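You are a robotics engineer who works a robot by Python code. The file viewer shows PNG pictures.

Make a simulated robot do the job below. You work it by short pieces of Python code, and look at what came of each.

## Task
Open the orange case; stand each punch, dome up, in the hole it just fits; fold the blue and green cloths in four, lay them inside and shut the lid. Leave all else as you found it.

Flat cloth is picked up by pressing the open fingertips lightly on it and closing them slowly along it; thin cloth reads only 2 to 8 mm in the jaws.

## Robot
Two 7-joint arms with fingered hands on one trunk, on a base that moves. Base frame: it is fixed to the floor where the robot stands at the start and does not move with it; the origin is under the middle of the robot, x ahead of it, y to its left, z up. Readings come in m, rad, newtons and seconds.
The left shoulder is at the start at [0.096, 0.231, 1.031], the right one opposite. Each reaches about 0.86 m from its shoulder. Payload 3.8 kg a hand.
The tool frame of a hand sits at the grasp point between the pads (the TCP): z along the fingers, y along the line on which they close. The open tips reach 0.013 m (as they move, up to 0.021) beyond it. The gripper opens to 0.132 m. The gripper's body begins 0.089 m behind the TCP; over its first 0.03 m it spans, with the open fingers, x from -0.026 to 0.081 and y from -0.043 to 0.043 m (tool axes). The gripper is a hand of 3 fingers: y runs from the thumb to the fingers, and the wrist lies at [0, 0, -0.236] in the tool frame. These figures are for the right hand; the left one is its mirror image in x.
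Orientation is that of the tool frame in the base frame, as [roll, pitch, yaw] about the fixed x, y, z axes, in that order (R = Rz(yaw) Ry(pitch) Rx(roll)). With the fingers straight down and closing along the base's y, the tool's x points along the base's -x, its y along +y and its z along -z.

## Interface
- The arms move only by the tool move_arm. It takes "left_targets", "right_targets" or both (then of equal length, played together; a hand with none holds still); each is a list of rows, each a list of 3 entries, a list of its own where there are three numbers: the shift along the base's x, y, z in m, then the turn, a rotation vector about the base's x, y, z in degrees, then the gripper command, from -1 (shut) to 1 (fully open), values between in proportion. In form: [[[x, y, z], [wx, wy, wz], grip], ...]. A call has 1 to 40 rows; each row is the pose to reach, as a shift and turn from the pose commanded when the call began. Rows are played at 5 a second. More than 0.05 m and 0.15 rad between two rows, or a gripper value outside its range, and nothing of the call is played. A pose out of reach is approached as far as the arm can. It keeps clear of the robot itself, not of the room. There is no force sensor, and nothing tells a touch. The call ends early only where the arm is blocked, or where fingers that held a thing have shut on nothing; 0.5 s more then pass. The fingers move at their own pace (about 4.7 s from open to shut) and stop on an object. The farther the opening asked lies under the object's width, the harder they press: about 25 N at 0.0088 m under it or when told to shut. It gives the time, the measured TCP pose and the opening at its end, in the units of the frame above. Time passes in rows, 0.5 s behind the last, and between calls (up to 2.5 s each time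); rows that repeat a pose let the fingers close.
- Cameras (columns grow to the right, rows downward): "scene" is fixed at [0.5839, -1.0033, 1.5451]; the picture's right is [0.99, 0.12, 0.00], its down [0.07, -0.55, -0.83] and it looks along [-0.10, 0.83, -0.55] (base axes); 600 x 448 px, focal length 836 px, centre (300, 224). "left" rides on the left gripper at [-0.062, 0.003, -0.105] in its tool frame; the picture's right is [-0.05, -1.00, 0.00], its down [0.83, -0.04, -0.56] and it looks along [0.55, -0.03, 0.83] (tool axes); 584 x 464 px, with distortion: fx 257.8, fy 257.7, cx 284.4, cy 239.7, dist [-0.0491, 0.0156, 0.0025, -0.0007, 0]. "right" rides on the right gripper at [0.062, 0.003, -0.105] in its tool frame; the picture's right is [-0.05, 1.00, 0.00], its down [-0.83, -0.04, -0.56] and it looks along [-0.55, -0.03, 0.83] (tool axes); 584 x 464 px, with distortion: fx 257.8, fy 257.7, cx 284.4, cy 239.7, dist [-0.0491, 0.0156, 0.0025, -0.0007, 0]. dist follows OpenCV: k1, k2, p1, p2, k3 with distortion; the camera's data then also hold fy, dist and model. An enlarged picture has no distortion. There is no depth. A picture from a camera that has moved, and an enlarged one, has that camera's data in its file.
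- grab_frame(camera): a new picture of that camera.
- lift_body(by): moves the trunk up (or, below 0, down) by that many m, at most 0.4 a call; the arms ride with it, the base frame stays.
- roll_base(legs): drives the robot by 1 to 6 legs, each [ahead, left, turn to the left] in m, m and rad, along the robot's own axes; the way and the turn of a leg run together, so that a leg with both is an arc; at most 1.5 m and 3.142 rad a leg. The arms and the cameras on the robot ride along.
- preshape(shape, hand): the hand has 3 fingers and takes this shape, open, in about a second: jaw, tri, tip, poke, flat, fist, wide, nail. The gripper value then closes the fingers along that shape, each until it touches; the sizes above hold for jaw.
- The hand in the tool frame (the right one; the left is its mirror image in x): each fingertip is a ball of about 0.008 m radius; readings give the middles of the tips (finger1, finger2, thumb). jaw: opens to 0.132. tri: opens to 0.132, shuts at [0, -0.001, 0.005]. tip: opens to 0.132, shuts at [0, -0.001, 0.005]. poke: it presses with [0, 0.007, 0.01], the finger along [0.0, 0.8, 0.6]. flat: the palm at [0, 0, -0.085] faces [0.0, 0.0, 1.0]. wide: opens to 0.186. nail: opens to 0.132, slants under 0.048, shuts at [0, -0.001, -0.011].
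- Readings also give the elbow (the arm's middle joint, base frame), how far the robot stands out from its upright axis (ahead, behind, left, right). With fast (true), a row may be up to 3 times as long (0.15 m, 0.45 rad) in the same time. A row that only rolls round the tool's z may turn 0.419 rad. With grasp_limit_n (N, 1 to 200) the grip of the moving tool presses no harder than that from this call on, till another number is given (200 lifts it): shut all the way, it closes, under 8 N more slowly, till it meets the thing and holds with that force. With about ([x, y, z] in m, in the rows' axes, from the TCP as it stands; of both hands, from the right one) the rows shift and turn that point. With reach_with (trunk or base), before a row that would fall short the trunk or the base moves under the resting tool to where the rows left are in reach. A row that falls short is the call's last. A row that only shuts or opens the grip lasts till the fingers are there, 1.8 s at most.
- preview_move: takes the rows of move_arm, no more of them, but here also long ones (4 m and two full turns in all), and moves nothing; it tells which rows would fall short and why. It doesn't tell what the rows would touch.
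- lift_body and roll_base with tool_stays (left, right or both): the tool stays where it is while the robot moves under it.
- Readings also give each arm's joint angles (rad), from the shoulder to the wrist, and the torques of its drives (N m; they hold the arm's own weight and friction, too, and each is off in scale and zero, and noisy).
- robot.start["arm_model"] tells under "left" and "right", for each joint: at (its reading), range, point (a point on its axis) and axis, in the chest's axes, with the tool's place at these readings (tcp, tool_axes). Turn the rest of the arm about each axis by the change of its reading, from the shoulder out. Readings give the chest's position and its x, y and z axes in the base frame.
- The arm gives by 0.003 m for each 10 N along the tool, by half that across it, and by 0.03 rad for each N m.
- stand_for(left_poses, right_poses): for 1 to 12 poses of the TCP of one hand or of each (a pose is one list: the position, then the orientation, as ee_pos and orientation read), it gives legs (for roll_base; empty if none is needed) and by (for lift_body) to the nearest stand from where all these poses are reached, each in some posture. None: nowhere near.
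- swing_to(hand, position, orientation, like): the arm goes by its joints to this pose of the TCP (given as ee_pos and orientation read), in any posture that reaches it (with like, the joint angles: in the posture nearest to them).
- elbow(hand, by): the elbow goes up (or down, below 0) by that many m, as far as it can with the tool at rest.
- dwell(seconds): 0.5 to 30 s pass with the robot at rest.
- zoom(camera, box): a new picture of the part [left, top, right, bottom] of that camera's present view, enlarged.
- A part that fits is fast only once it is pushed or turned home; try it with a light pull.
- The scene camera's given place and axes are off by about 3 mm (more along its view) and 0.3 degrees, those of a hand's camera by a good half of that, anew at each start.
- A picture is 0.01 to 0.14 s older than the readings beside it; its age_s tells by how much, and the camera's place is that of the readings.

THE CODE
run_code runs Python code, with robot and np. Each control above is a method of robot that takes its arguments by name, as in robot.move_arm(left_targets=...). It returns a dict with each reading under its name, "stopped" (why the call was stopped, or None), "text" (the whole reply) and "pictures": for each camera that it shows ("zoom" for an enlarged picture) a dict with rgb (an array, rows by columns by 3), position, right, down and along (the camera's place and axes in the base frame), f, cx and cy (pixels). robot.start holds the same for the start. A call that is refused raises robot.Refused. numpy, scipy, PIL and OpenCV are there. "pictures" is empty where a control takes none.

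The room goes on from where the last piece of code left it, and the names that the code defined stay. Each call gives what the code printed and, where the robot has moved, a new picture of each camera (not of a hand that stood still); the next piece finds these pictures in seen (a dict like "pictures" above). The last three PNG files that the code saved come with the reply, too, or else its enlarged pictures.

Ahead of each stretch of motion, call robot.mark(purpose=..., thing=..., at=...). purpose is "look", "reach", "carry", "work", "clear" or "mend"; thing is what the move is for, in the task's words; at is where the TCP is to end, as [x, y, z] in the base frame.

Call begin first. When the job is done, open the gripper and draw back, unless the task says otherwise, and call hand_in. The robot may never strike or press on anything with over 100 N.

Request:
begin()

```text
The code runs in /workdir/runs/start0.
clock: 0.0
left_ee_pos: [0.5019, 0.0341, 1.077]
left_orientation: [3.141, -0.005, 3.134]
left_grip_width: 0.132
left_shape: jaw
left_fingertips: [[-0.0124, 0.0743, 0.0051], [0.0123, 0.0737, 0.005], [0.0, -0.0748, 0.0042]]
left_joint angles: [2.742, 0.81, -1.539, 1.281, -0.962, 1.813, -0.48]
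left_joint torques: [10.08, 3.64, 4.31, -1.25, -0.01, 0.19, 0.0]
left_elbow: [0.3511, 0.276, 1.2261]
right_ee_pos: [0.2865, -0.2381, 1.0636]
right_orientation: [-3.133, 0.002, 3.136]
right_grip_width: 0.132
right_shape: jaw
right_fingertips: [[0.0122, 0.0745, 0.0055], [-0.0123, 0.074, 0.0052], [0.0004, -0.0747, 0.0041]]
right_joint angles: [0.848, 2.388, 0.482, 2.105, -0.518, 1.703, 2.512]
right_joint torques: [2.92, 6.12, 3.26, -4.9, 0.02, 0.06, -0.03]
right_elbow: [0.101, -0.463, 1.2361]
trunk travel left (down, up): [-0.313, 0.168]
robot x, y, heading: [0.0002, -0.0027, -0.001]
stands out: [0.59, 0.29, 0.35, 0.54]
chest position: [0.0533, 0.0001, 1.0142]
chest axes: [[0.8508, 0.0, -0.5254], [0.0, 1.0, 0.0], [0.5254, 0.0, 0.8508]]
at 0 s; pictures: scene, right, left
```

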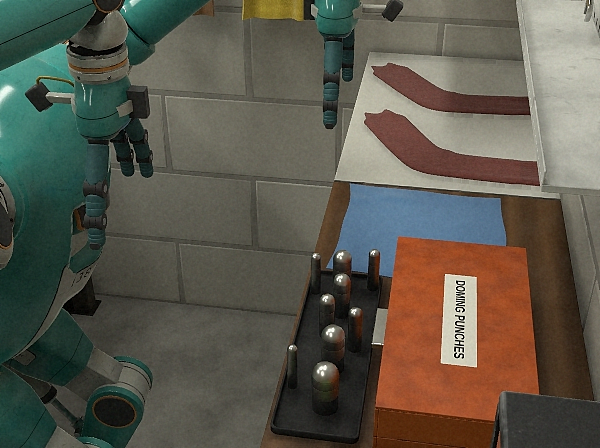

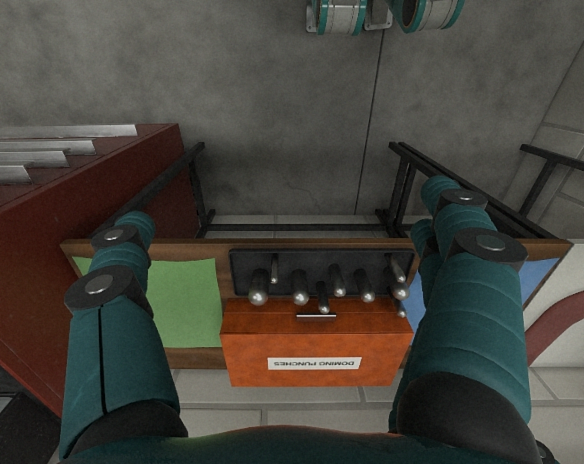

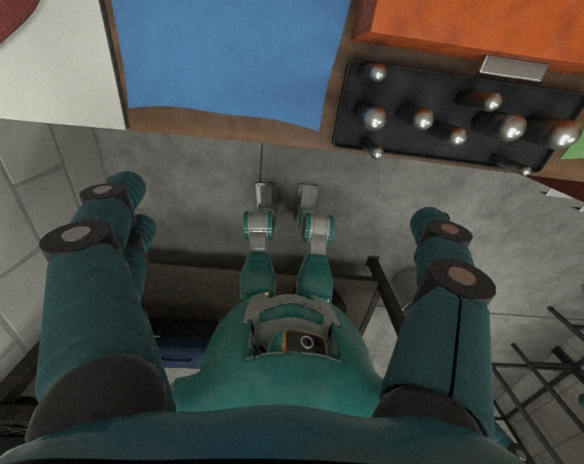

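```python
import json
s=robot.start
for k,v in s.items():
    if k not in('pictures','text'): print(k, v)
for c,p in s['pictures'].items():
    print(c,{k:(v if k!='rgb' else v.shape) for k,v in p.items()})
from PIL import Image
for c in ['scene','right','left']:
    Image.fromarray(s['pictures'][c]['rgb']).resize((s['pictures'][c]['rgb'].shape[1]*2,s['pictures'][c]['rgb'].shape[0]*2),Image.LANCZOS).save(f'{c}0.png')
```

```text
stopped None
clock 0.0
left_ee_pos [0.5019, 0.0341, 1.077]
left_orientation [3.141, -0.005, 3.134]
left_grip_width 0.132
left_shape jaw
left_fingertips [[-0.0124, 0.0743, 0.0051], [0.0123, 0.0737, 0.005], [0.0, -0.0748, 0.0042]]
left_joint angles [2.742, 0.81, -1.539, 1.281, -0.962, 1.813, -0.48]
left_joint torques [10.08, 3.64, 4.31, -1.25, -0.01, 0.19, 0.0]
left_elbow [0.3511, 0.276, 1.2261]
right_ee_pos [0.2865, -0.2381, 1.0636]
right_orientation [-3.133, 0.002, 3.136]
right_grip_width 0.132
right_shape jaw
right_fingertips [[0.0122, 0.0745, 0.0055], [-0.0123, 0.074, 0.0052], [0.0004, -0.0747, 0.0041]]
right_joint angles [0.848, 2.388, 0.482, 2.105, -0.518, 1.703, 2.512]
right_joint torques [2.92, 6.12, 3.26, -4.9, 0.02, 0.06, -0.03]
right_elbow [0.101, -0.463, 1.2361]
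trunk travel left (down, up) [-0.313, 0.168]
robot x, y, heading [0.0002, -0.0027, -0.001]
stands out [0.59, 0.29, 0.35, 0.54]
chest position [0.0533, 0.0001, 1.0142]
chest axes [[0.8508, 0.0, -0.5254], [0.0, 1.0, 0.0], [0.5254, 0.0, 0.8508]]
arm_model {'left': {'at': [2.74104, 0.81001, -1.5399, 1.28125, -0.96133, 1.8141, -0.48049], 'range': [[-1.15192, 2.96706], [-0.40143, 2.56563], [-2.56563, 2.56563], [0.03491, 2.51327], [-2.86234, 2.86234], [-2.00713, 2.00713], [-3.00197, 3.00197]], 'point': [[0.02, 0.1739, 0.0], [0.028, 0.2313, 0.0374], [0.0609, 0.2535, 0.1256], [0.1424, 0.2765, 0.3369], [0.1747, 0.2089, 0.4027], [0.2258, 0.034, 0.4909], [0.2544, 0.034, 0.444]], 'axis': [[0.0, -0.9553, -0.2955], [-0.9209, -0.1152, 0.3725], [-0.3402, -0.2289, -0.912], [0.9263, 0.0853, -0.367], [-0.2522, 0.864, -0.4358], [0.7597, 0.4557, 0.4639], [-0.521, -0.0003, 0.8536]], 'slides': [False, False, False, False, False, False, False], 'tcp': [0.3489, 0.0341, 0.2892], 'tool_axes': [[-0.8535, 0.0074, -0.521], [0.0061, 1.0, 0.0041], [0.521, 0.0003, -0.8536]]}, 'right': {'at': [0.84823, 2.38813, 0.48154, 2.10504, -0.51889, 1.70362, 2.5117], 'range': [[-1.15192, 2.96706], [-0.40143, 2.56563], [-2.56563, 2.56563], [0.03491, 2.51327], [-2.86234, 2.86234], [-2.00713, 2.00713], [-3.00197, 3.00197]], 'point': [[0.02, -0.1739, 0.0], [0.0353, -0.2409, 0.0066], [-0.0006, -0.3118, 0.0617], [-0.0759, -0.4628, 0.2145], [-0.0398, -0.398, 0.2811], [0.048, -0.2363, 0.3655], [0.077, -0.2368, 0.3188]], 'axis': [[0.0, -0.9553, 0.2955], [-0.6613, -0.2217, -0.7166], [-0.371, -0.7337, 0.5693], [-0.8841, 0.4667, 0.0253], [0.4335, 0.7987, 0.4173], [-0.6812, 0.5936, -0.4285], [0.5273, -0.0081, -0.8496]], 'slides': [False, False, False, False, False, False, False], 'tcp': [0.1726, -0.2383, 0.1647], 'tool_axes': [[-0.8496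, 0.0057, -0.5274], [0.0091, 1.0, -0.0039], [0.5273, -0.0081, -0.8496]]}}
scene {'position': array([ 0.5839, -1.0033,  1.5451]), 'right': array([0.9923, 0.1235, 0.    ]), 'down': array([ 0.0683, -0.5488, -0.8332]), 'along': array([-0.1029,  0.8268, -0.553 ]), 'f': 836.0, 'cx': 300.0, 'cy': 224.0, 'age_s': 0.081, 'rgb': (448, 600, 3)}
right {'position': array([ 0.2249, -0.2345,  1.1683]), 'right': array([ 0.0583,  0.9982, -0.0101]), 'down': array([ 0.8285, -0.0428,  0.5583]), 'along': array([ 0.5569, -0.041 , -0.8296]), 'f': 257.8, 'cx': 284.4, 'cy': 239.7, 'fy': 257.7, 'dist': array([-0.0491,  0.0156,  0.0025, -0.0007,  0.    ]), 'model': 'radial', 'age_s': 0.08, 'rgb': (464, 584, 3)}
left {'position': array([0.5632, 0.0371, 1.1812]), 'right': array([ 0.0437, -0.999 ,  0.0018]), 'down': array([-0.8287, -0.0352,  0.5585]), 'along': array([-0.558 , -0.0259, -0.8295]), 'f': 257.8, 'cx': 284.4, 'cy': 239.7, 'fy': 257.7, 'dist': array([-0.0491,  0.0156,  0.0025, -0.0007,  0.    ]), 'model': 'radial', 'age_s': 0.082, 'rgb': (464, 584, 3)}
at 0 s; pictures: scene0.png, right0.png, left0.png
```

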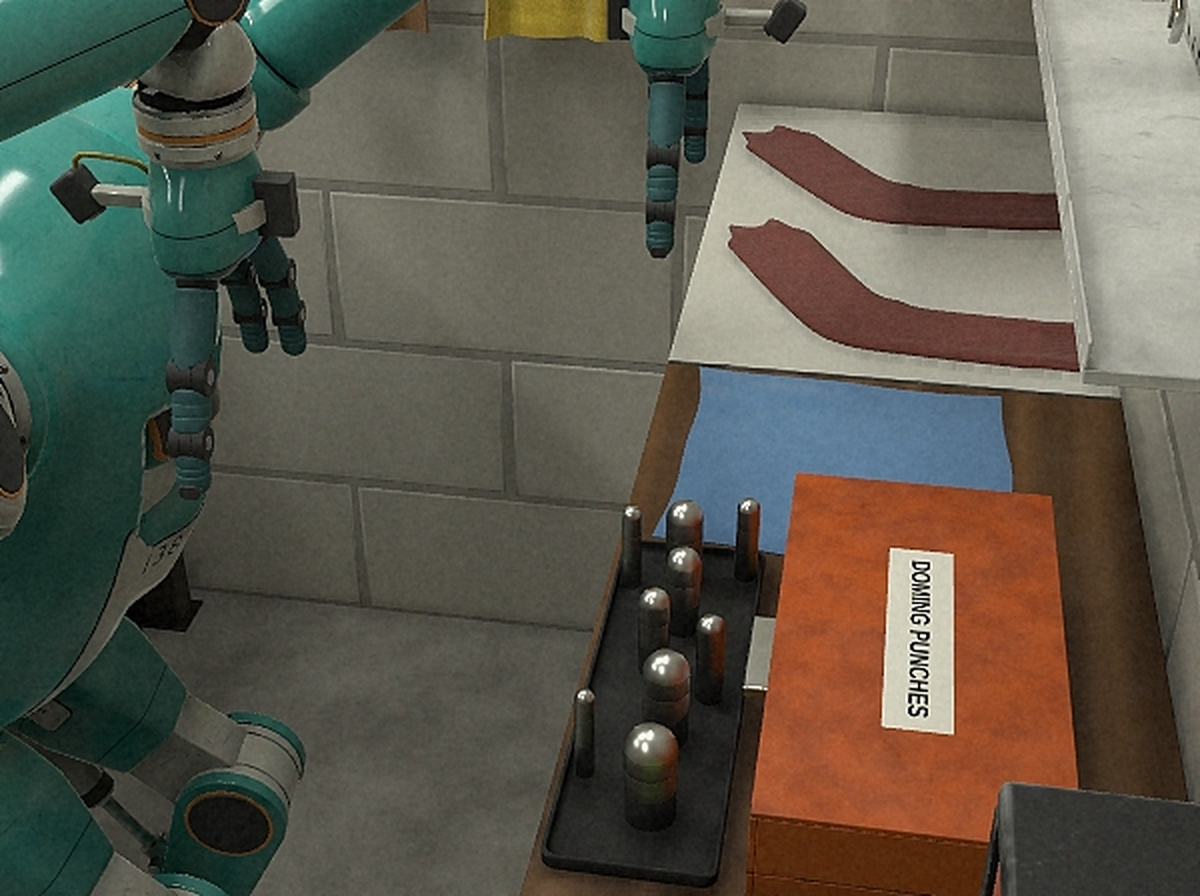

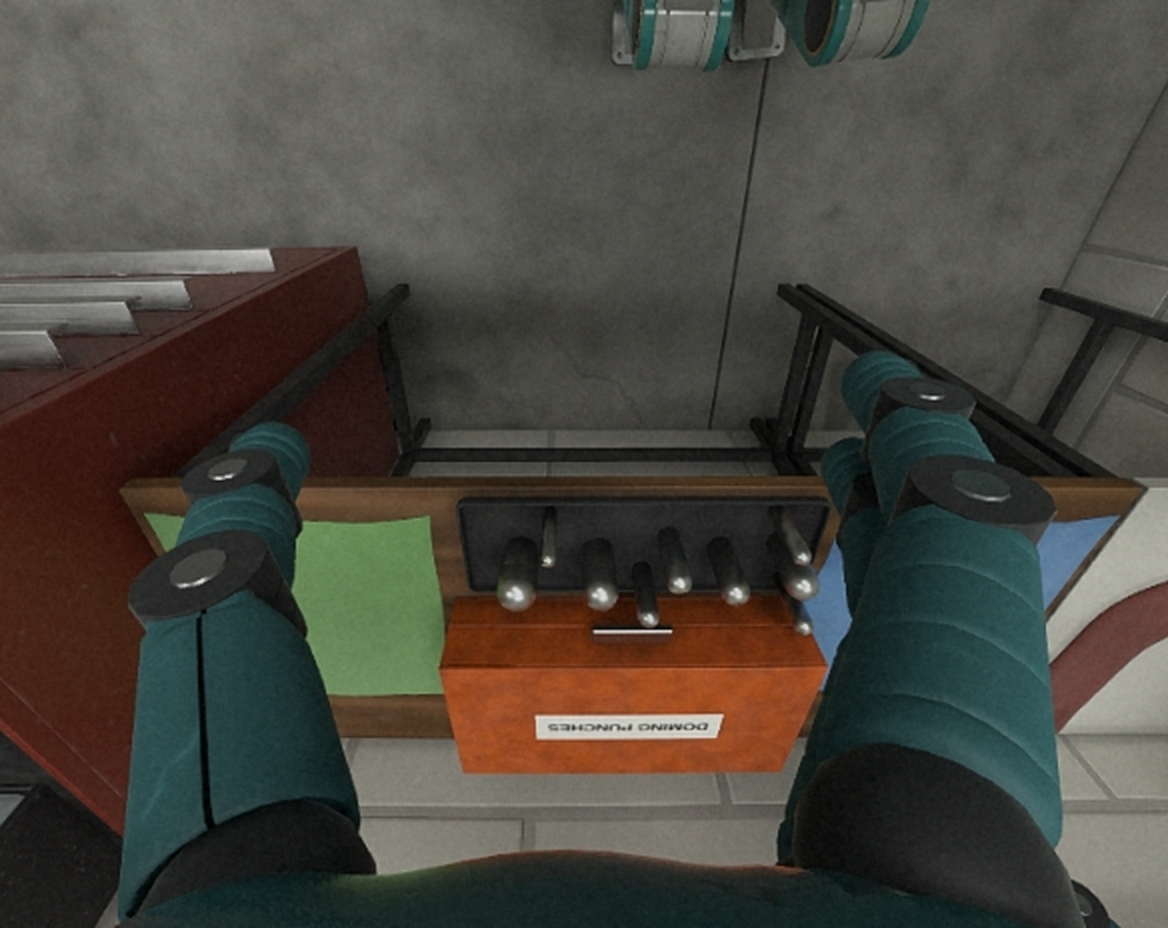

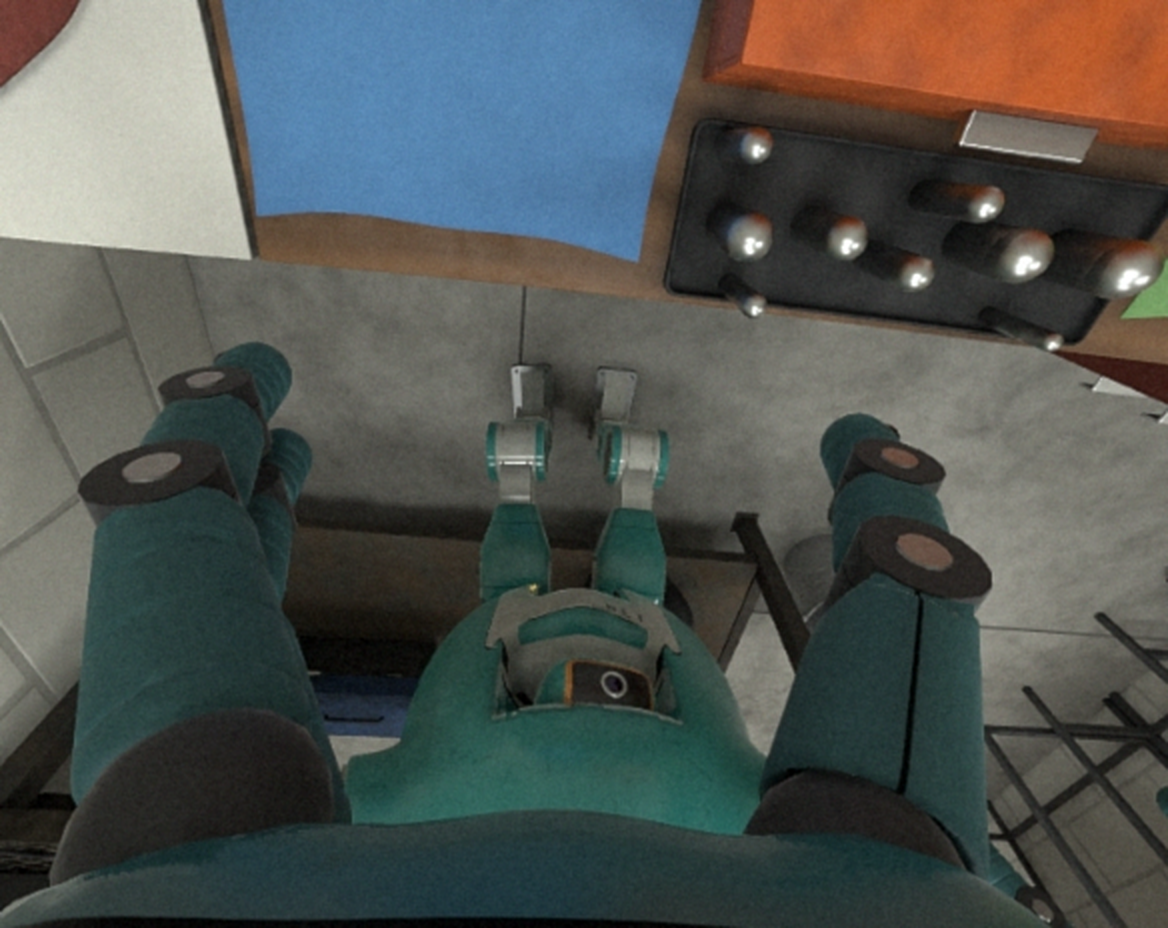

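```python
import cv2, numpy as np
from PIL import Image, ImageDraw
from scipy.spatial.transform import Rotation as Rot
def ray(p,u,v):
    f=p['f'];fy=p.get('fy',f)
    if p.get('dist') is not None:
        K=np.array([[f,0,p['cx']],[0,fy,p['cy']],[0,0,1]])
        x,y=cv2.undistortPoints(np.array([[[u,v]]],float),K,np.array(p['dist']))[0,0]
    else:
        x,y=(u-p['cx'])/f,(v-p['cy'])/fy
    d=x*np.array(p['right'])+y*np.array(p['down'])+np.array(p['along'])
    return np.array(p['position']),d/np.linalg.norm(d)
def onz(p,u,v,z):
    o,d=ray(p,u,v); return o+d*(z-o[2])/d[2]
def proj(p,X):
    X=np.atleast_2d(np.array(X,float))-np.array(p['position'])
    c=np.stack([X@p['right'],X@p['down'],X@p['along']],1)
    x,y=c[:,0]/c[:,2],c[:,1]/c[:,2]
    if p.get('dist') is not None:
        k1,k2,p1,p2,k3=p['dist'];r2=x*x+y*y
        rr=1+k1*r2+k2*r2*r2+k3*r2**3
        x,y=x*rr+2*p1*x*y+p2*(r2+2*x*x),y*rr+p1*(r2+2*y*y)+2*p2*x*y
    return np.stack([p['f']*x+p['cx'],p.get('fy',p['f'])*y+p['cy']],1).squeeze()
def tri(obs):
    A=np.zeros((3,3));b=np.zeros(3);R=[]
    for p,u,v in obs:
        o,d=ray(p,u,v);M=np.eye(3)-np.outer(d,d);A+=M;b+=M@o;R.append((o,M))
    X=np.linalg.solve(A,b)
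    return X,[round(float(np.linalg.norm(M@(X-o))),4) for o,M in R]
def zoom(cam,box,name=None):
    r=robot.zoom(camera=cam,box=list(box));p=r['pictures']['zoom']
    if name: Image.fromarray(p['rgb']).save(name)
    return p
np.set_printoptions(precision=4,suppress=True)
P0=dict(s['pictures'])
Z1=zoom('scene',[260,230,410,448],'z1.png')
Z2=zoom('left',[320,40,584,200],'z2.png')
Z3=zoom('right',[210,230,430,395],'z3.png')
for Z in (Z1,Z2,Z3): print({k:(v if k!='rgb' else v.shape) for k,v in Z.items()})
```

```text
{'position': array([ 0.5839, -1.0033,  1.5451]), 'right': array([0.9923, 0.1235, 0.    ]), 'down': array([ 0.0683, -0.5488, -0.8332]), 'along': array([-0.1029,  0.8268, -0.553 ]), 'f': 1718.0, 'cx': 228.1, 'cy': -12.3, 'age_s': 0.081, 'rgb': (448, 600, 3)}
{'position': array([0.5632, 0.0371, 1.1812]), 'right': array([ 0.0437, -0.999 ,  0.0018]), 'down': array([-0.8287, -0.0352,  0.5585]), 'along': array([-0.558 , -0.0259, -0.8295]), 'f': 542.4, 'cx': -75.2, 'cy': 493.3, 'age_s': 0.082, 'rgb': (462, 584, 3)}
{'position': array([ 0.2249, -0.2345,  1.1683]), 'right': array([ 0.0583,  0.9982, -0.0101]), 'down': array([ 0.8285, -0.0428,  0.5583]), 'along': array([ 0.5569, -0.041 , -0.8296]), 'f': 669.4, 'cx': 195.9, 'cy': 37.8, 'age_s': 0.08, 'rgb': (462, 584, 3)}
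at 0 s; pictures: z1.png, z2.png, z3.png
```

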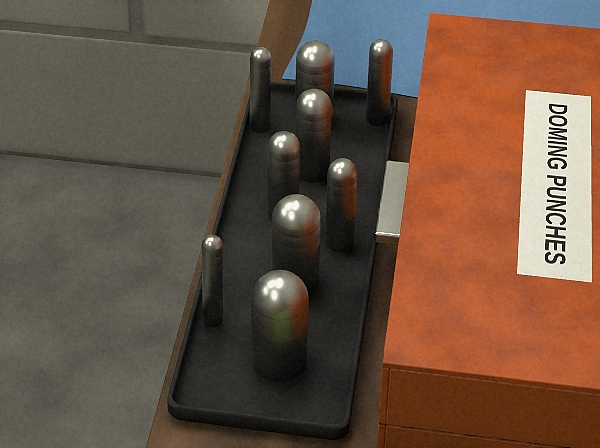

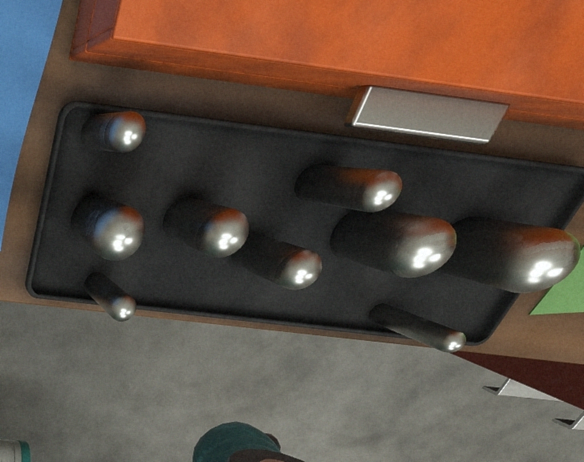

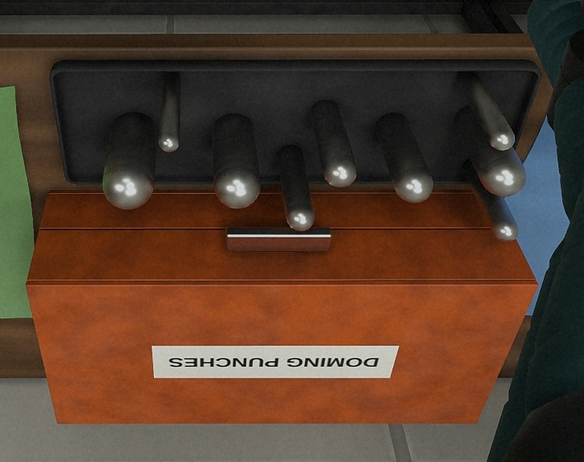

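```python
S,R_,L_=P0['scene'],P0['right'],P0['left']
print('lid F-y',tri([(S,376,408.5),(R_,220.5,333.5)]))
print('lid F+y',tri([(S,398,237),(R_,413,333),(Z2,113,38)]))
print('lid B+y',tri([(S,526,247.5),(R_,391.5,385.5)]))
print('tab +y',tri([(Z1,388,161),(Z2,352,124),(Z3,331,235)]))
print('tab -y',tri([(Z1,376,234),(Z2,489,142),(Z3,227,235)]))
print('table front +y',tri([(S,334.5,181),(R_,572,240),(L_,128,129.5)]))
print('blue front +y',tri([(S,350.5,183.5),(R_,560,258),(L_,128,108)]))
print('blue front -y',tri([(Z1,283,79),(L_,320,130.5)]))
print('green front +y',tri([(R_,215,258),(L_,561,159)]))
# punch dome centres
pun={'a':((261,57),(123,307),(502,139)),'b':((315,59),(120,234),(503,178)),'c':((381,51),(127,132),(505,229)),'d':((314,106),(226,232),(413,185)),'e':((284,146),(301,269),(341,171)),'f':((342,173),(381,190),(300,217)),'g':((296,218),(426,247),(238,186)),'h':((212,244),(455,341),(169,142)),'i':((280,297),(543,259),(128,184))}
for k,(a,b,c) in pun.items(): print(k,tri([(Z1,*a),(Z2,*b),(Z3,*c)]))
```

```text
lid F-y (array([ 0.5882, -0.3687,  0.897 ]), [0.0037, 0.0037])
lid F+y (array([ 0.6005, -0.0418,  0.8959]), [0.0035, 0.0056, 0.005])
lid B+y (array([ 0.7729, -0.051 ,  0.8995]), [0.0035, 0.0035])
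tab +y (array([ 0.5787, -0.1692,  0.8706]), [0.0036, 0.0058, 0.0056])
tab -y (array([ 0.5747, -0.238 ,  0.8713]), [0.0037, 0.0058, 0.0056])
table front +y (array([0.4891, 0.2459, 0.8072]), [0.0025, 0.0027, 0.0037])
blue front +y (array([0.5184, 0.2323, 0.8157]), [0.0055, 0.0045, 0.0052])
blue front -y (array([ 0.4979, -0.0153,  0.8095]), [0.0028, 0.0028])
green front +y (array([ 0.4819, -0.367 ,  0.8256]), [0.0045, 0.0045])
a (array([ 0.4911, -0.0783,  0.8785]), [0.0047, 0.0052, 0.0057])
b (array([ 0.5265, -0.0695,  0.874 ]), [0.0049, 0.0054, 0.0062])
c (array([ 0.5698, -0.0609,  0.8773]), [0.0041, 0.0049, 0.0057])
d (array([ 0.5299, -0.1232,  0.8748]), [0.0042, 0.005, 0.0057])
e (array([ 0.5145, -0.1682,  0.8764]), [0.0043, 0.0052, 0.0055])
f (array([ 0.5522, -0.1916,  0.8775]), [0.0039, 0.0051, 0.0058])
g (array([ 0.5276, -0.2307,  0.8733]), [0.0044, 0.005, 0.0056])
h (array([ 0.4821, -0.2684,  0.881 ]), [0.0041, 0.0057, 0.0054])
i (array([ 0.5244, -0.298 ,  0.8722]), [0.0036, 0.0052, 0.0051])
at 0 s; pictures: none, as the robot has not moved
```

```python
Za=zoom('scene',[400,0,600,260],'z1.png')
Zb=zoom('scene',[340,290,420,360],'z2.png')
Zc=zoom('scene',[360,330,600,448],'z3.png')
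for z in (1.1,1.15,1.2,1.25,1.3,1.35): print(z,onz(S,540,187,z),onz(S,519,0,z))
zt=0.809
for n,(u,v) in dict(tab_bl=(560,199),tab_b=(592,400),tab_f=(334.5,181),tab_f2=(261,446),blue1=(350.5,183.5),blue2=(500.5,198),blue3=(506,244)).items(): print(n,onz(S,u,v,zt))
for n,(u,v) in dict(tf1=(60,244),tf2=(572,240),tb=(175,368),tb2=(225,368),g1=(215,258),g2=(72,257),g3=(221,346),g4=(165,347)).items(): print(n,onz(R_,u,v,zt))
```

```text
1.1 [ 0.7382 -0.2388  1.1   ] [0.7712 0.3549 1.1   ]
1.15 [ 0.7209 -0.3246  1.15  ] [0.7501 0.2023 1.15  ]
1.2 [ 0.7036 -0.4105  1.2   ] [0.7291 0.0497 1.2   ]
1.25 [ 0.6862 -0.4964  1.25  ] [ 0.7081 -0.1028  1.25  ]
1.3 [ 0.6689 -0.5823  1.3   ] [ 0.687  -0.2554  1.3   ]
1.35 [ 0.6515 -0.6682  1.35  ] [ 0.666 -0.408  1.35 ]
tab_bl [0.8678 0.2256 0.809 ]
tab_b [ 0.8447 -0.2409  0.809 ]
tab_f [0.4894 0.2378 0.809 ]
tab_f2 [ 0.4593 -0.3613  0.809 ]
blue1 [0.5175 0.2328 0.809 ]
blue2 [0.7696 0.2166 0.809 ]
blue3 [0.7679 0.0812 0.809 ]
tf1 [ 0.4537 -0.6481  0.809 ]
tf2 [0.4904 0.2428 0.809 ]
tb [ 0.8528 -0.5601  0.809 ]
tb2 [ 0.8556 -0.4282  0.809 ]
g1 [ 0.4988 -0.3776  0.809 ]
g2 [ 0.4831 -0.6414  0.809 ]
g3 [ 0.7601 -0.4193  0.809 ]
g4 [ 0.7604 -0.5561  0.809 ]
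at 0 s; pictures: z1.png, z2.png, z3.png
```

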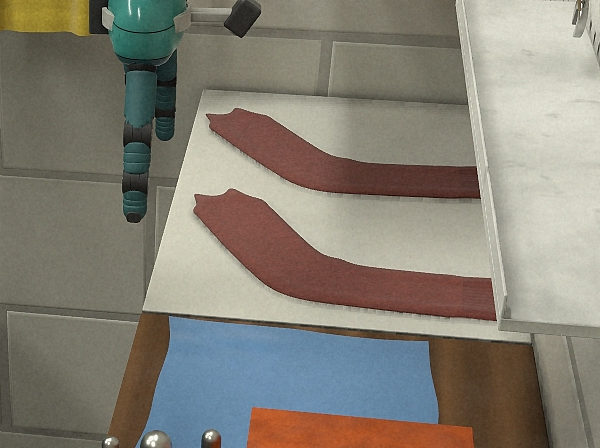

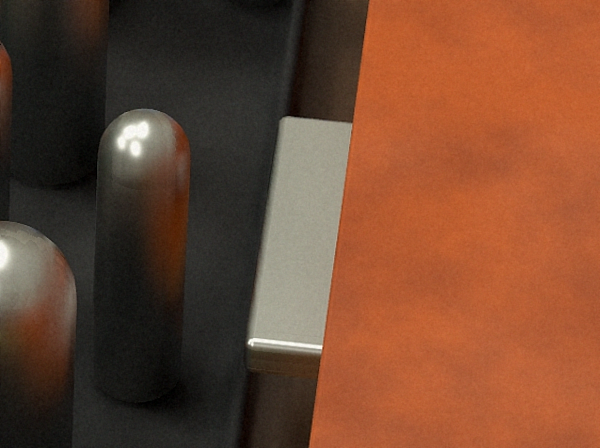

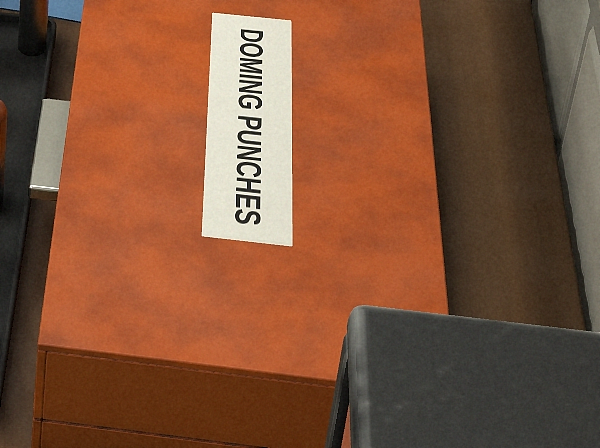

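```python
Za=zoom('scene',[510,0,600,70],'z1.png')
Zb=zoom('scene',[520,160,600,230],'z2.png')
Zc=zoom('right',[150,340,430,440],'z3.png')
```

```text
at 0 s; pictures: z1.png, z2.png, z3.png
```

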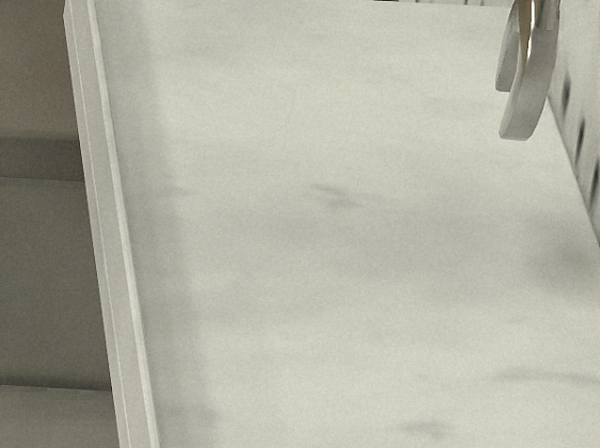

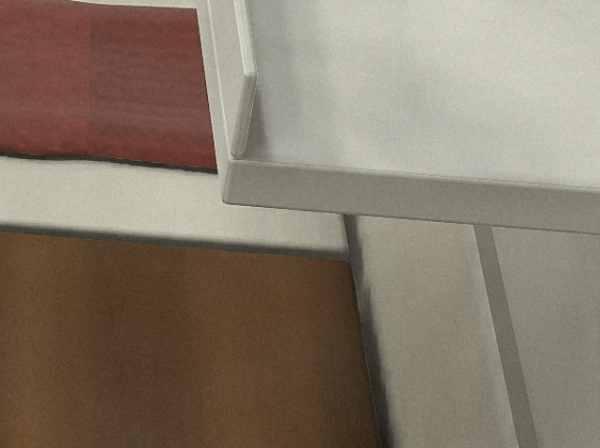

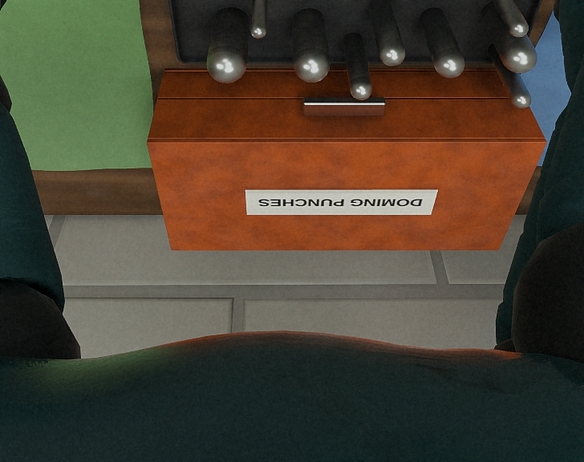

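```python
for z in (1.05,1.1,1.15,1.2,1.25): print(z,onz(Za,600,252,z),onz(Za,549,95,z),onz(Za,66,5,z),onz(Zb,222,160,z))
print(onz(Zb,349,258,0.809),onz(Zb,383,440,0.809))
```

```text
1.05 [0.9034 0.3282 1.05  ] [0.9096 0.4441 1.05  ] [0.7875 0.5026 1.05  ] [ 0.7571 -0.1482  1.05  ]
1.1 [0.8711 0.1937 1.1   ] [0.8767 0.2979 1.1   ] [0.7669 0.3505 1.1   ] [ 0.7396 -0.2345  1.1   ]
1.15 [0.8389 0.0592 1.15  ] [0.8438 0.1518 1.15  ] [0.7464 0.1984 1.15  ] [ 0.7222 -0.3209  1.15  ]
1.2 [ 0.8066 -0.0752  1.2   ] [0.8109 0.0056 1.2   ] [0.7258 0.0464 1.2   ] [ 0.7047 -0.4072  1.2   ]
1.25 [ 0.7743 -0.2097  1.25  ] [ 0.778  -0.1406  1.25  ] [ 0.7053 -0.1057  1.25  ] [ 0.6872 -0.4936  1.25  ]
[0.8685 0.2215 0.809 ] [0.8655 0.1357 0.809 ]
at 0 s; pictures: none, as the robot has not moved
```

```python
from scipy.spatial.transform import Slerp
last=dict(s)
def rpy2R(o): return Rot.from_euler('xyz',o)
RD=Rot.from_matrix(np.diag([-1.,1,-1]))
def ori(tilt=0,yaw=0,side=0):
    # fingers down, tilted forward by tilt (deg), sideways by side (deg, + = tips to +y), then turned about z
    return Rot.from_euler('z',yaw,degrees=True)*Rot.from_euler('x',side,degrees=True)*Rot.from_euler('y',-tilt,degrees=True)*RD
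cmd={h:dict(p=np.array(s[h+'_ee_pos']),R=rpy2R(s[h+'_orientation']),w=0.132) for h in('left','right')}
def G(w): return float(np.clip(w/0.066-1,-1,1))
def meas(h): return np.array(last[h+'_ee_pos']),rpy2R(last[h+'_orientation'])
def sync(h):
    cmd[h]['p'],cmd[h]['R']=meas(h)
def path(h,wps,step=0.03,ang=0.12):
    # wps: list of (p,R,w[,nrows]); None keeps the value
    p0,R0,w0=cmd[h]['p'],cmd[h]['R'],cmd[h]['w'];out=[]
    for wp in wps:
        p=p0 if wp[0] is None else np.array(wp[0],float);R=R0 if wp[1] is None else wp[1];w=w0 if wp[2] is None else wp[2]
        dR=(R*R0.inv()).as_rotvec()
        n=max(1,int(np.ceil(np.linalg.norm(p-p0)/step-1e-6)),int(np.ceil(np.linalg.norm(dR)/ang-1e-6)))
        if len(wp)>3: n=max(wp[3],int(np.ceil(np.linalg.norm(p-p0)/0.049)),int(np.ceil(np.linalg.norm(dR)/0.147)))
        for i in range(1,n+1):
            t=i/n;out.append((p0+(p-p0)*t,Rot.from_rotvec(dR*t)*R0,w))
        p0,R0,w0=p,R,w
    return out
def rows(h,pts):
    return [[list(map(float,p-cmd[h]['p'])),list(map(float,np.degrees((R*cmd[h]['R'].inv()).as_rotvec()))),G(w)] for p,R,w in pts]
def rep(r,hs=('right',)):
    global last
    last=r
    for h in hs: print(h,r[h+'_ee_pos'],r[h+'_orientation'],'w',r[h+'_grip_width'],'elbow',r[h+'_elbow'],'q',r[h+'_joint angles'],'tq',r[h+'_joint torques'])
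    print('stopped',r['stopped'],'clock',r['clock'])
def play(left=None,right=None,**kw):
    a={};n=max(len(x) for x in(left,right) if x)
    pp={}
    for h,x in(('left',left),('right',right)):
        if x: x=list(x)+[x[-1]]*(n-len(x));a[h+'_targets']=rows(h,x);pp[h]=x
    r=robot.move_arm(**a,**kw);rep(r,tuple(pp))
    for h,x in pp.items():
        cmd[h]=dict(p=np.array(x[-1][0]),R=x[-1][1],w=x[-1][2])
        p,R=meas(h);print(' err',h,p-cmd[h]['p'],np.degrees((R*cmd[h]['R'].inv()).as_rotvec()).round(2))
    if r['stopped']: print(r['text'])
    return r
def prev(left=None,right=None):
    a={h+'_targets':rows(h,x) for h,x in(('left',left),('right',right)) if x}
    print(robot.preview_move(**a)['text'])
YAW=-2.2
ex=np.array([np.cos(np.radians(YAW)),np.sin(np.radians(YAW)),0]);ey=np.array([-ex[1],ex[0],0]);ez=np.array([0,0,1.])
tab=np.array([0.585,-0.204,0.871]);hinge=tab+0.187*ex-0.018*ez
def arc(th,tab=tab,hinge=hinge): return hinge+Rot.from_rotvec(ey*np.radians(th)).apply(tab-hinge)
pre=tab+np.array([-0.04,0,0.075])
pts=path('right',[(pre,ori(30,YAW),0.1),(tab,None,None)]+[(arc(t),ori(30+t*0.5,YAW),None) for t in range(10,101,10)],step=0.045)
print(len(pts));prev(right=pts)
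robot.mark(purpose='reach',thing='orange case lid tab',at=list(tab))
r=robot.preshape(shape='tip',hand='right');rep(r);print(r['right_fingertips'])
```

```text
19
right hand would fall short: row 17, 18, 19 (row 17: joint 2 at its end (1 is at the shoulder); short by 0.011 m and 0.035 rad; another posture of the arm reaches the last pose; with reach_with the robot looks for a place from which the rows are in reach)
right fingertips at the last pose, as now bent (base frame): [[0.828, -0.139, 1.021], [0.832, -0.14, 1.045], [0.823, -0.288, 1.033]]
right [0.2865, -0.2381, 1.0636] [-3.133, 0.002, 3.136] w 0.132 elbow [0.101, -0.463, 1.2361] q [0.848, 2.388, 0.482, 2.105, -0.518, 1.703, 2.512] tq [2.94, 6.13, 3.27, -4.83, 0.03, 0.07, -0.05]
stopped None clock 0.9
[[0.0122, 0.0745, 0.0055], [-0.0123, 0.074, 0.0052], [0.0004, -0.0747, 0.0041]]
at 1 s; pictures: scene
```

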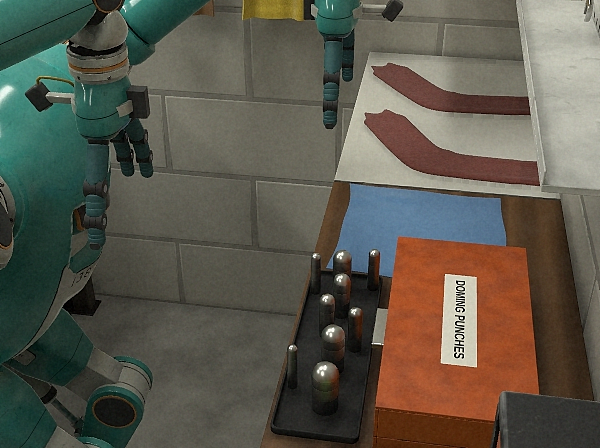

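```python
print('cabinet foot',onz(R_,178,124,0.0),onz(R_,178,124,0.1))
for z in (0.9,0.95,1.0,1.05,1.1,1.15,1.2): print(z,'cab top corner',onz(S,501,392,z),' edge in right cam',onz(R_,0,208,z*0.7))
print('table feet',onz(R_,202,143,0),onz(R_,391,143,0))
print('robot feet',onz(L_,257,183,0),onz(L_,318,185,0))
print('rear table foot',onz(L_,372,258,0),'rack',onz(L_,495,365,0),onz(L_,550,308,0),onz(L_,514,345,0),'bin',onz(L_,405,285,0))
Za=zoom('scene',[0,0,300,300],'z1.png')
Zb=zoom('left',[330,220,584,464],'z2.png')
Zc=zoom('right',[0,100,240,464],'z3.png')
```

```text
cabinet foot [ 0.3899 -0.7108  0.    ] [ 0.3757 -0.67    0.1   ]
0.9 cab top corner [ 0.7177 -0.3351  0.9   ]  edge in right cam [ 0.4553 -0.9458  0.63  ]
0.95 cab top corner [ 0.7073 -0.3869  0.95  ]  edge in right cam [ 0.4404 -0.8995  0.665 ]
1.0 cab top corner [ 0.6969 -0.4387  1.    ]  edge in right cam [ 0.4254 -0.8533  0.7   ]
1.05 cab top corner [ 0.6866 -0.4905  1.05  ]  edge in right cam [ 0.4104 -0.807   0.735 ]
1.1 cab top corner [ 0.6762 -0.5423  1.1   ]  edge in right cam [ 0.3954 -0.7608  0.77  ]
1.15 cab top corner [ 0.6658 -0.5941  1.15  ]  edge in right cam [ 0.3804 -0.7145  0.805 ]
1.2 cab top corner [ 0.6555 -0.6459  1.2   ]  edge in right cam [ 0.3654 -0.6683  0.84  ]
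table feet [ 0.4752 -0.6255  0.    ] [0.52   0.2065 0.    ]
robot feet [0.0929 0.1467 0.    ] [ 0.0955 -0.1487  0.    ]
rear table foot [-0.3379 -0.5166  0.    ] rack [-1.4487 -1.871   0.    ] [-0.7246 -1.8946  0.    ] [-1.1604 -1.8775  0.    ] bin [-0.5442 -0.7803  0.    ]
at 1 s; pictures: z1.png, z2.png, z3.png
```

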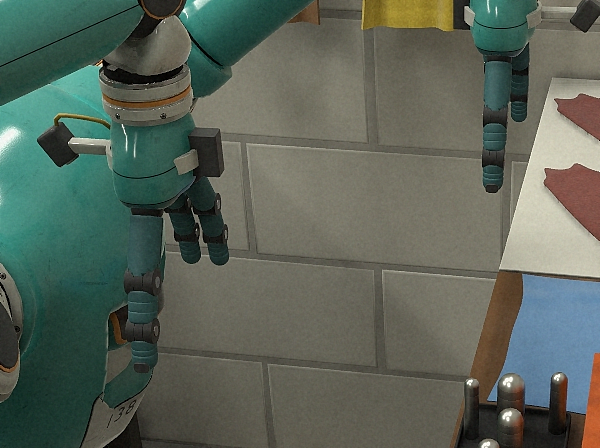

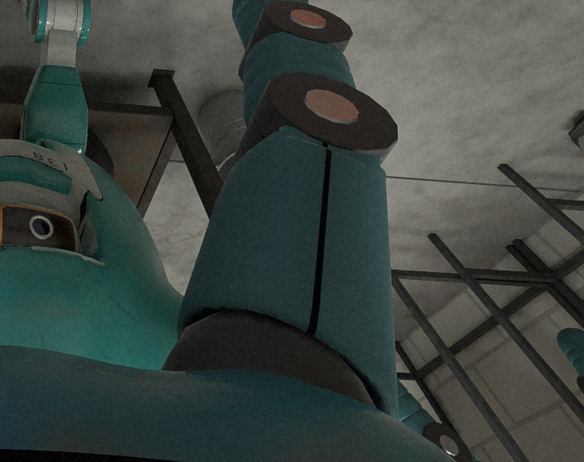

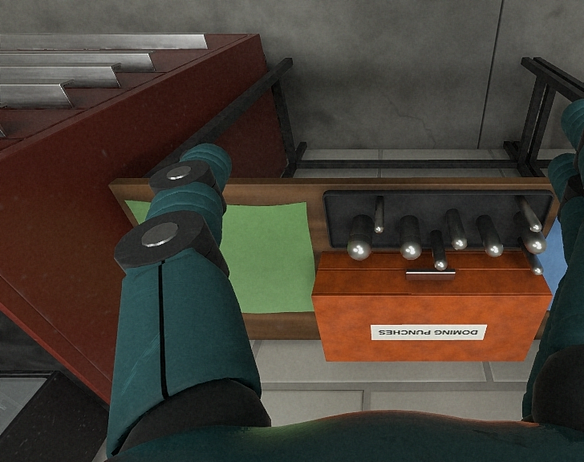

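```python
from scipy.optimize import least_squares
AM=s['arm_model']
def fk(h,q,cp=None,cA=None):
    m=AM[h];cp=np.array(last['chest position']) if cp is None else cp;cA=np.array(last['chest axes']).T if cA is None else cA
    R=np.eye(3);t=np.zeros(3);pts=[]
    for i in range(7):
        a=np.array(m['axis'][i]);a=a/np.linalg.norm(a);p=np.array(m['point'][i])
        pts.append(cp+cA@(R@p+t))
        Ri=Rot.from_rotvec(a*(q[i]-m['at'][i])).as_matrix()
        t=R@(p-Ri@p)+t;R=R@Ri
    return cp+cA@(R@np.array(m['tcp'])+t),cA@R@np.array(m['tool_axes']).T,np.array(pts)
def ik(h,p,Rr,q0,shift=(0,0,0),wl=0.02):
    rg=np.array(AM[h]['range']);cp=np.array(last['chest position'])+np.array(shift);Rm=Rr.as_matrix();mid=rg.mean(1);hw=(rg[:,1]-rg[:,0])/2
    def f(q):
        a,b,_=fk(h,q,cp)
        return np.r_[(a-p)*10,Rot.from_matrix(b@Rm.T).as_rotvec()*2,0.01*(q-q0),wl*((q-mid)/hw)**3]
    r=least_squares(f,np.clip(q0,rg[:,0]+0.03,rg[:,1]-0.03),bounds=(rg[:,0]+0.02,rg[:,1]-0.02))
    return r.x,np.linalg.norm(r.fun[:3])/10,np.linalg.norm(r.fun[3:6])/2,fk(h,r.x,cp)[2]
for h in('left','right'):
    a,b,pts=fk(h,np.array(s[h+'_joint angles']));print(a,Rot.from_matrix(b).as_euler('xyz'));print(pts)
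o,d=ray(Zc,0,318);print('cab top',o+d*(-0.675-o[1])/d[1]);o,d=ray(Zc,108,405);print(o+d*(-0.69-o[1])/d[1])
def hand(az,el,roll=0):
    # fingers point toward azimuth az (deg from +x), el deg below the horizontal; roll about the fingers; roll 0: tool y level, tool x below
    return ori(90-el,az)*Rot.from_euler('z',roll,degrees=True)
lidR=np.array([0.613,-0.370,0.878]);lidL=np.array([0.625,-0.043,0.878])
for shift in [(0,0,0),(0.1,-0.1,0),(0.1,-0.2,0),(0.14,-0.2,0)]:
    print('shift',shift)
    for h,c,az in(('right',lidR,35),('left',lidL,-39)):
        for roll in (0,90,180,-90):
            q=np.array(last[h+'_joint angles']);out=[]
            for th in (0,50,100):
                q,e,ea,pts=ik(h,arc(th,c),hand(az,20,roll),q,shift);out.append((round(e,3),round(ea,2),pts[3].round(2).tolist()))
            print(h,roll,out,q.round(2))
```

```text
[0.5022 0.0338 1.0776] [-3.1402 -0.003   3.1343]
[[0.0703 0.174  1.0037]
 [0.0968 0.2314 1.0313]
 [0.171  0.2536 1.0891]
 [0.3513 0.2766 1.2263]
 [0.4132 0.209  1.2654]
 [0.5029 0.0341 1.3139]
 [0.5027 0.034  1.259 ]]
[ 0.2866 -0.2379  1.0637] [-3.1346  0.0021  3.136 ]
[[ 0.0703 -0.1738  1.0037]
 [ 0.0868 -0.2408  1.0013]
 [ 0.0852 -0.3117  1.067 ]
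 [ 0.1015 -0.4627  1.2366]
 [ 0.1671 -0.3979  1.2743]
 [ 0.2861 -0.2362  1.3   ]
 [ 0.2863 -0.2366  1.245 ]]
cab top [ 0.5129 -0.675   0.9742]
[ 0.741 -0.69   0.97 ]
shift (0, 0, 0)
right 0 [(np.float64(0.0), np.float64(0.0), [0.16, -0.55, 1.08]), (np.float64(0.005), np.float64(0.05), [0.22, -0.51, 1.14]), (np.float64(0.006), np.float64(0.07), [0.34, -0.42, 1.13])] [ 2.45  1.21 -2.55  0.84 -2.34 -0.76  2.98]
right 90 [(np.float64(0.0), np.float64(0.0), [0.14, -0.56, 1.01]), (np.float64(0.0), np.float64(0.0), [0.21, -0.54, 1.03]), (np.float64(0.0), np.float64(0.0), [0.35, -0.44, 1.02])] [ 1.8   1.2  -0.78  0.7  -0.96  0.92  2.19]
right 180 [(np.float64(0.0), np.float64(0.0), [0.16, -0.55, 1.08]), (np.float64(0.005), np.float64(0.05), [0.22, -0.51, 1.14]), (np.float64(0.006), np.float64(0.07), [0.34, -0.42, 1.13])] [ 2.45  1.21 -2.55  0.84  0.8   0.76  2.98]
right -90 [(np.float64(0.0), np.float64(0.0), [0.14, -0.54, 0.88]), (np.float64(0.0), np.float64(0.0), [0.23, -0.52, 0.94]), (np.float64(0.0), np.float64(0.0), [0.36, -0.43, 0.99])] [ 1.7   1.07 -0.27  0.69 -1.42  1.07 -0.88]
left 0 [(np.float64(0.0), np.float64(0.0), [0.37, 0.38, 0.91]), (np.float64(0.0), np.float64(0.0), [0.4, 0.35, 0.99]), (np.float64(0.0), np.float64(0.0), [0.42, 0.26, 1.02])] [ 2.02  0.62 -0.98  0.95 -1.89  0.59 -1.46]
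left 90 [(np.float64(0.0), np.float64(0.0), [0.38, 0.39, 0.98]), (np.float64(0.0), np.float64(0.0), [0.4, 0.36, 1.06]), (np.float64(0.0), np.float64(0.0), [0.42, 0.27, 1.05])] [ 2.14  0.68 -1.27  0.96 -1.7   0.45 -2.97]
left 180 [(np.float64(0.0), np.float64(0.0), [0.39, 0.38, 1.05]), (np.float64(0.0), np.float64(0.0), [0.39, 0.36, 1.08]), (np.float64(0.0), np.float64(0.0), [0.42, 0.27, 1.03])] [ 2.07  0.65 -1.11  0.96  1.34 -0.53 -1.43]
left -90 [(np.float64(0.0), np.float64(0.0), [0.35, 0.35, 0.84]), (np.float64(0.0), np.float64(0.0), [0.4, 0.34, 0.95]), (np.float64(0.0), np.float64(0.0), [0.42, 0.26, 1.0])] [ 1.98  0.58 -0.84  0.95 -1.98  0.65  0.07]
shift (0.1, -0.1, 0)
right 0 [(np.float64(0.0), np.float64(0.0), [0.24, -0.62, 1.16]), (np.float64(0.0), np.float64(0.0), [0.25, -0.58, 1.21]), (np.float64(0.0), np.float64(0.0), [0.36, -0.52, 1.2])] [-0.17  2.54  0.27  1.47 -2.08 -0.46  2.77]
right 90 [(np.float64(0.0), np.float64(0.0), [0.2, -0.66, 1.07]), (np.float64(0.0), np.float64(0.0), [0.25, -0.65, 1.08]), (np.float64(0.0), np.float64(0.0), [0.35, -0.54, 1.18])] [-0.24  2.45  0.44  1.46  0.81  0.38  1.35]
right 180 [(np.float64(0.0), np.float64(0.0), [0.26, -0.59, 1.19]), (np.float64(0.0), np.float64(0.0), [0.25, -0.58, 1.2]), (np.float64(0.0), np.float64(0.0), [0.36, -0.53, 1.19])] [-0.19  2.51  0.31  1.47  1.    0.44  2.8 ]
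right -90 [(np.float64(0.0), np.float64(0.0), [0.18, -0.66, 0.97]), (np.float64(0.0), np.float64(0.0), [0.25, -0.65, 1.06]), (np.float64(0.0), np.float64(0.0), [0.36, -0.53, 1.19])] [-0.2   2.49  0.35  1.47 -2.2  -0.42  1.26]
left 0 [(np.float64(0.0), np.float64(0.0), [0.37, 0.36, 0.85]), (np.float64(0.0), np.float64(0.0), [0.43, 0.34, 0.93]), (np.float64(0.0), np.float64(0.0), [0.48, 0.3, 0.96])] [ 1.68  0.96 -0.67  1.65 -2.11  0.82 -1.22]
left 90 [(np.float64(0.0), np.float64(0.0), [0.39, 0.39, 0.96]), (np.float64(0.0), np.float64(0.0), [0.42, 0.37, 1.02]), (np.float64(0.0), np.float64(0.0), [0.46, 0.32, 1.06])] [ 2.04  1.16 -1.26  1.66 -2.04  0.49 -2.5 ]
left 180 [(np.float64(0.0), np.float64(0.0), [0.41, 0.38, 1.06]), (np.float64(0.0), np.float64(0.0), [0.41, 0.37, 1.09]), (np.float64(0.0), np.float64(0.0), [0.46, 0.32, 1.07])] [ 2.08  1.17 -1.31  1.66  1.1  -0.47 -0.9 ]
left -90 [(np.float64(0.0), np.float64(0.0), [0.34, 0.3, 0.76]), (np.float64(0.0), np.float64(0.0), [0.44, 0.31, 0.88]), (np.float64(0.0), np.float64(0.0), [0.48, 0.28, 0.94])] [ 1.62  0.88 -0.52  1.64 -2.15  0.91  0.28]
shift (0.1, -0.2, 0)
right 0 [(np.float64(0.0), np.float64(0.0), [0.26, -0.7, 0.82]), (np.float64(0.0), np.float64(0.0), [0.36, -0.69, 0.89]), (np.float64(0.0), np.float64(0.0), [0.43, -0.65, 0.92])] [ 1.38  1.06 -0.26  1.72 -1.98  0.94  1.68]
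right 90 [(np.float64(0.0), np.float64(0.0), [0.28, -0.75, 1.02]), (np.float64(0.0), np.float64(0.0), [0.32, -0.73, 1.03]), (np.float64(0.0), np.float64(0.0), [0.41, -0.68, 0.99])] [ 1.55  1.3  -0.63  1.73  1.3  -0.67  0.24]
right 180 [(np.float64(0.0), np.float64(0.0), [0.27, -0.75, 0.95]), (np.float64(0.0), np.float64(0.0), [0.34, -0.72, 0.96]), (np.float64(0.0), np.float64(0.0), [0.42, -0.66, 0.94])] [ 1.41  1.12 -0.34  1.72  1.2  -0.87  1.71]
right -90 [(np.float64(0.0), np.float64(0.0), [0.26, -0.74, 0.89]), (np.float64(0.0), np.float64(0.0), [0.34, -0.72, 0.95]), (np.float64(0.0), np.float64(0.0), [0.42, -0.67, 0.95])] [ 1.44  1.17 -0.41  1.72 -1.91  0.82  0.17]
left 0 [(np.float64(0.0), np.float64(0.0), [0.28, 0.29, 0.82]), (np.float64(0.0), np.float64(0.0), [0.37, 0.29, 0.91]), (np.float64(0.0), np.float64(0.0), [0.44, 0.24, 0.94])] [ 1.48  1.05 -0.38  1.63 -1.89  0.88 -1.53]
left 90 [(np.float64(0.0), np.float64(0.0), [0.29, 0.35, 0.98]), (np.float64(0.0), np.float64(0.0), [0.34, 0.33, 1.03]), (np.float64(0.0), np.float64(0.0), [0.42, 0.27, 1.03])] [ 1.8   1.33 -1.    1.65 -1.66  0.51 -2.98]
left 180 [(np.float64(0.0), np.float64(0.0), [0.31, 0.33, 1.08]), (np.float64(0.0), np.float64(0.0), [0.33, 0.32, 1.1]), (np.float64(0.0), np.float64(0.0), [0.42, 0.27, 1.06])] [ 1.95  1.37 -1.21  1.65  1.55 -0.41 -1.4 ]
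left -90 [(np.float64(0.0), np.float64(0.0), [0.28, 0.23, 0.76]), (np.float64(0.0), np.float64(0.0), [0.38, 0.26, 0.87]), (np.float64(0.0), np.float64(0.0), [0.45, 0.22, 0.92])] [ 1.45  0.97 -0.28  1.63 -1.94  0.96  0.  ]
shift (0.14, -0.2, 0)
right 0 [(np.float64(0.015), np.float64(0.08), [0.28, -0.76, 1.0]), (np.float64(0.0), np.float64(0.0), [0.32, -0.73, 1.12]), (np.float64(0.0), np.float64(0.0), [0.39, -0.67, 1.15])] [-0.47  2.33  0.99  1.76 -1.82  0.11  2.27]
right 90 [(np.float64(0.005), np.float64(0.02), [0.31, -0.74, 1.09]), (np.float64(0.0), np.float64(0.0), [0.32, -0.73, 1.11]), (np.float64(0.0), np.float64(0.0), [0.39, -0.66, 1.16])] [-0.34  2.37  0.82  1.76  0.94 -0.04  1.13]
right 180 [(np.float64(0.014), np.float64(0.08), [0.29, -0.76, 1.04]), (np.float64(0.0), np.float64(0.0), [0.32, -0.72, 1.12]), (np.float64(0.0), np.float64(0.0), [0.39, -0.66, 1.15])] [-0.43  2.34  0.94  1.76  1.28 -0.09  2.32]
right -90 [(np.float64(0.015), np.float64(0.08), [0.28, -0.76, 1.01]), (np.float64(0.0), np.float64(0.0), [0.31, -0.72, 1.13]), (np.float64(0.0), np.float64(0.0), [0.39, -0.66, 1.16])] [-0.37  2.36  0.86  1.76 -2.03  0.05  0.95]
left 0 [(np.float64(0.006), np.float64(0.03), [0.29, 0.34, 0.89]), (np.float64(0.0), np.float64(0.0), [0.38, 0.32, 0.95]), (np.float64(0.0), np.float64(0.0), [0.46, 0.27, 0.95])] [ 1.42  1.17 -0.4   1.81 -1.9   0.83 -1.38]
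left 90 [(np.float64(0.006), np.float64(0.03), [0.29, 0.34, 0.91]), (np.float64(0.0), np.float64(0.0), [0.36, 0.34, 1.0]), (np.float64(0.0), np.float64(0.0), [0.44, 0.29, 1.01])] [ 1.63  1.37 -0.78  1.82 -1.81  0.59 -2.84]
left 180 [(np.float64(0.01), np.float64(0.05), [0.34, 0.33, 1.11]), (np.float64(0.0), np.float64(0.0), [0.34, 0.33, 1.11]), (np.float64(0.0), np.float64(0.0), [0.43, 0.28, 1.09])] [ 2.14  1.49 -1.48  1.84  1.38 -0.31 -1.13]
left -90 [(np.float64(0.006), np.float64(0.03), [0.29, 0.34, 0.89]), (np.float64(0.0), np.float64(0.0), [0.38, 0.32, 0.94]), (np.float64(0.0), np.float64(0.0), [0.46, 0.27, 0.95])] [ 1.42  1.16 -0.39  1.81 -1.91  0.85  0.19]
at 1 s; pictures: none, as the robot has not moved
```

```python
robot.mark(purpose='reach',thing='orange case lid',at=[0.613,-0.385,0.878])
r=robot.roll_base(legs=[[0.09,-0.03,0]]);rep(r,('left','right'));sync('left');sync('right')
print(r['robot x, y, heading'],r['chest position'],r['chest axes'])
print(r['pictures'].keys())
```

```text
left [0.5921, 0.0046, 1.0763] [3.141, -0.005, 3.134] w 0.132 elbow [0.441, 0.2469, 1.2258] q [2.742, 0.81, -1.539, 1.281, -0.962, 1.813, -0.48] tq [10.16, 3.53, 4.22, -1.6, 0.05, 0.26, -0.03]
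right [0.3767, -0.268, 1.0634] [-3.133, 0.002, 3.136] w 0.132 elbow [0.1909, -0.4921, 1.236] q [0.848, 2.388, 0.482, 2.105, -0.518, 1.703, 2.512] tq [2.9, 6.01, 3.31, -5.02, 0.05, 0.12, -0.07]
stopped None clock 2.4
[0.0879, -0.0306, 0.003] [0.143, -0.0297, 1.0142] [[0.8505, 0.0001, -0.526], [0.0, 1.0, 0.0002], [0.526, -0.0002, 0.8505]]
dict_keys([])
at 2 s; pictures: scene, right, left
```

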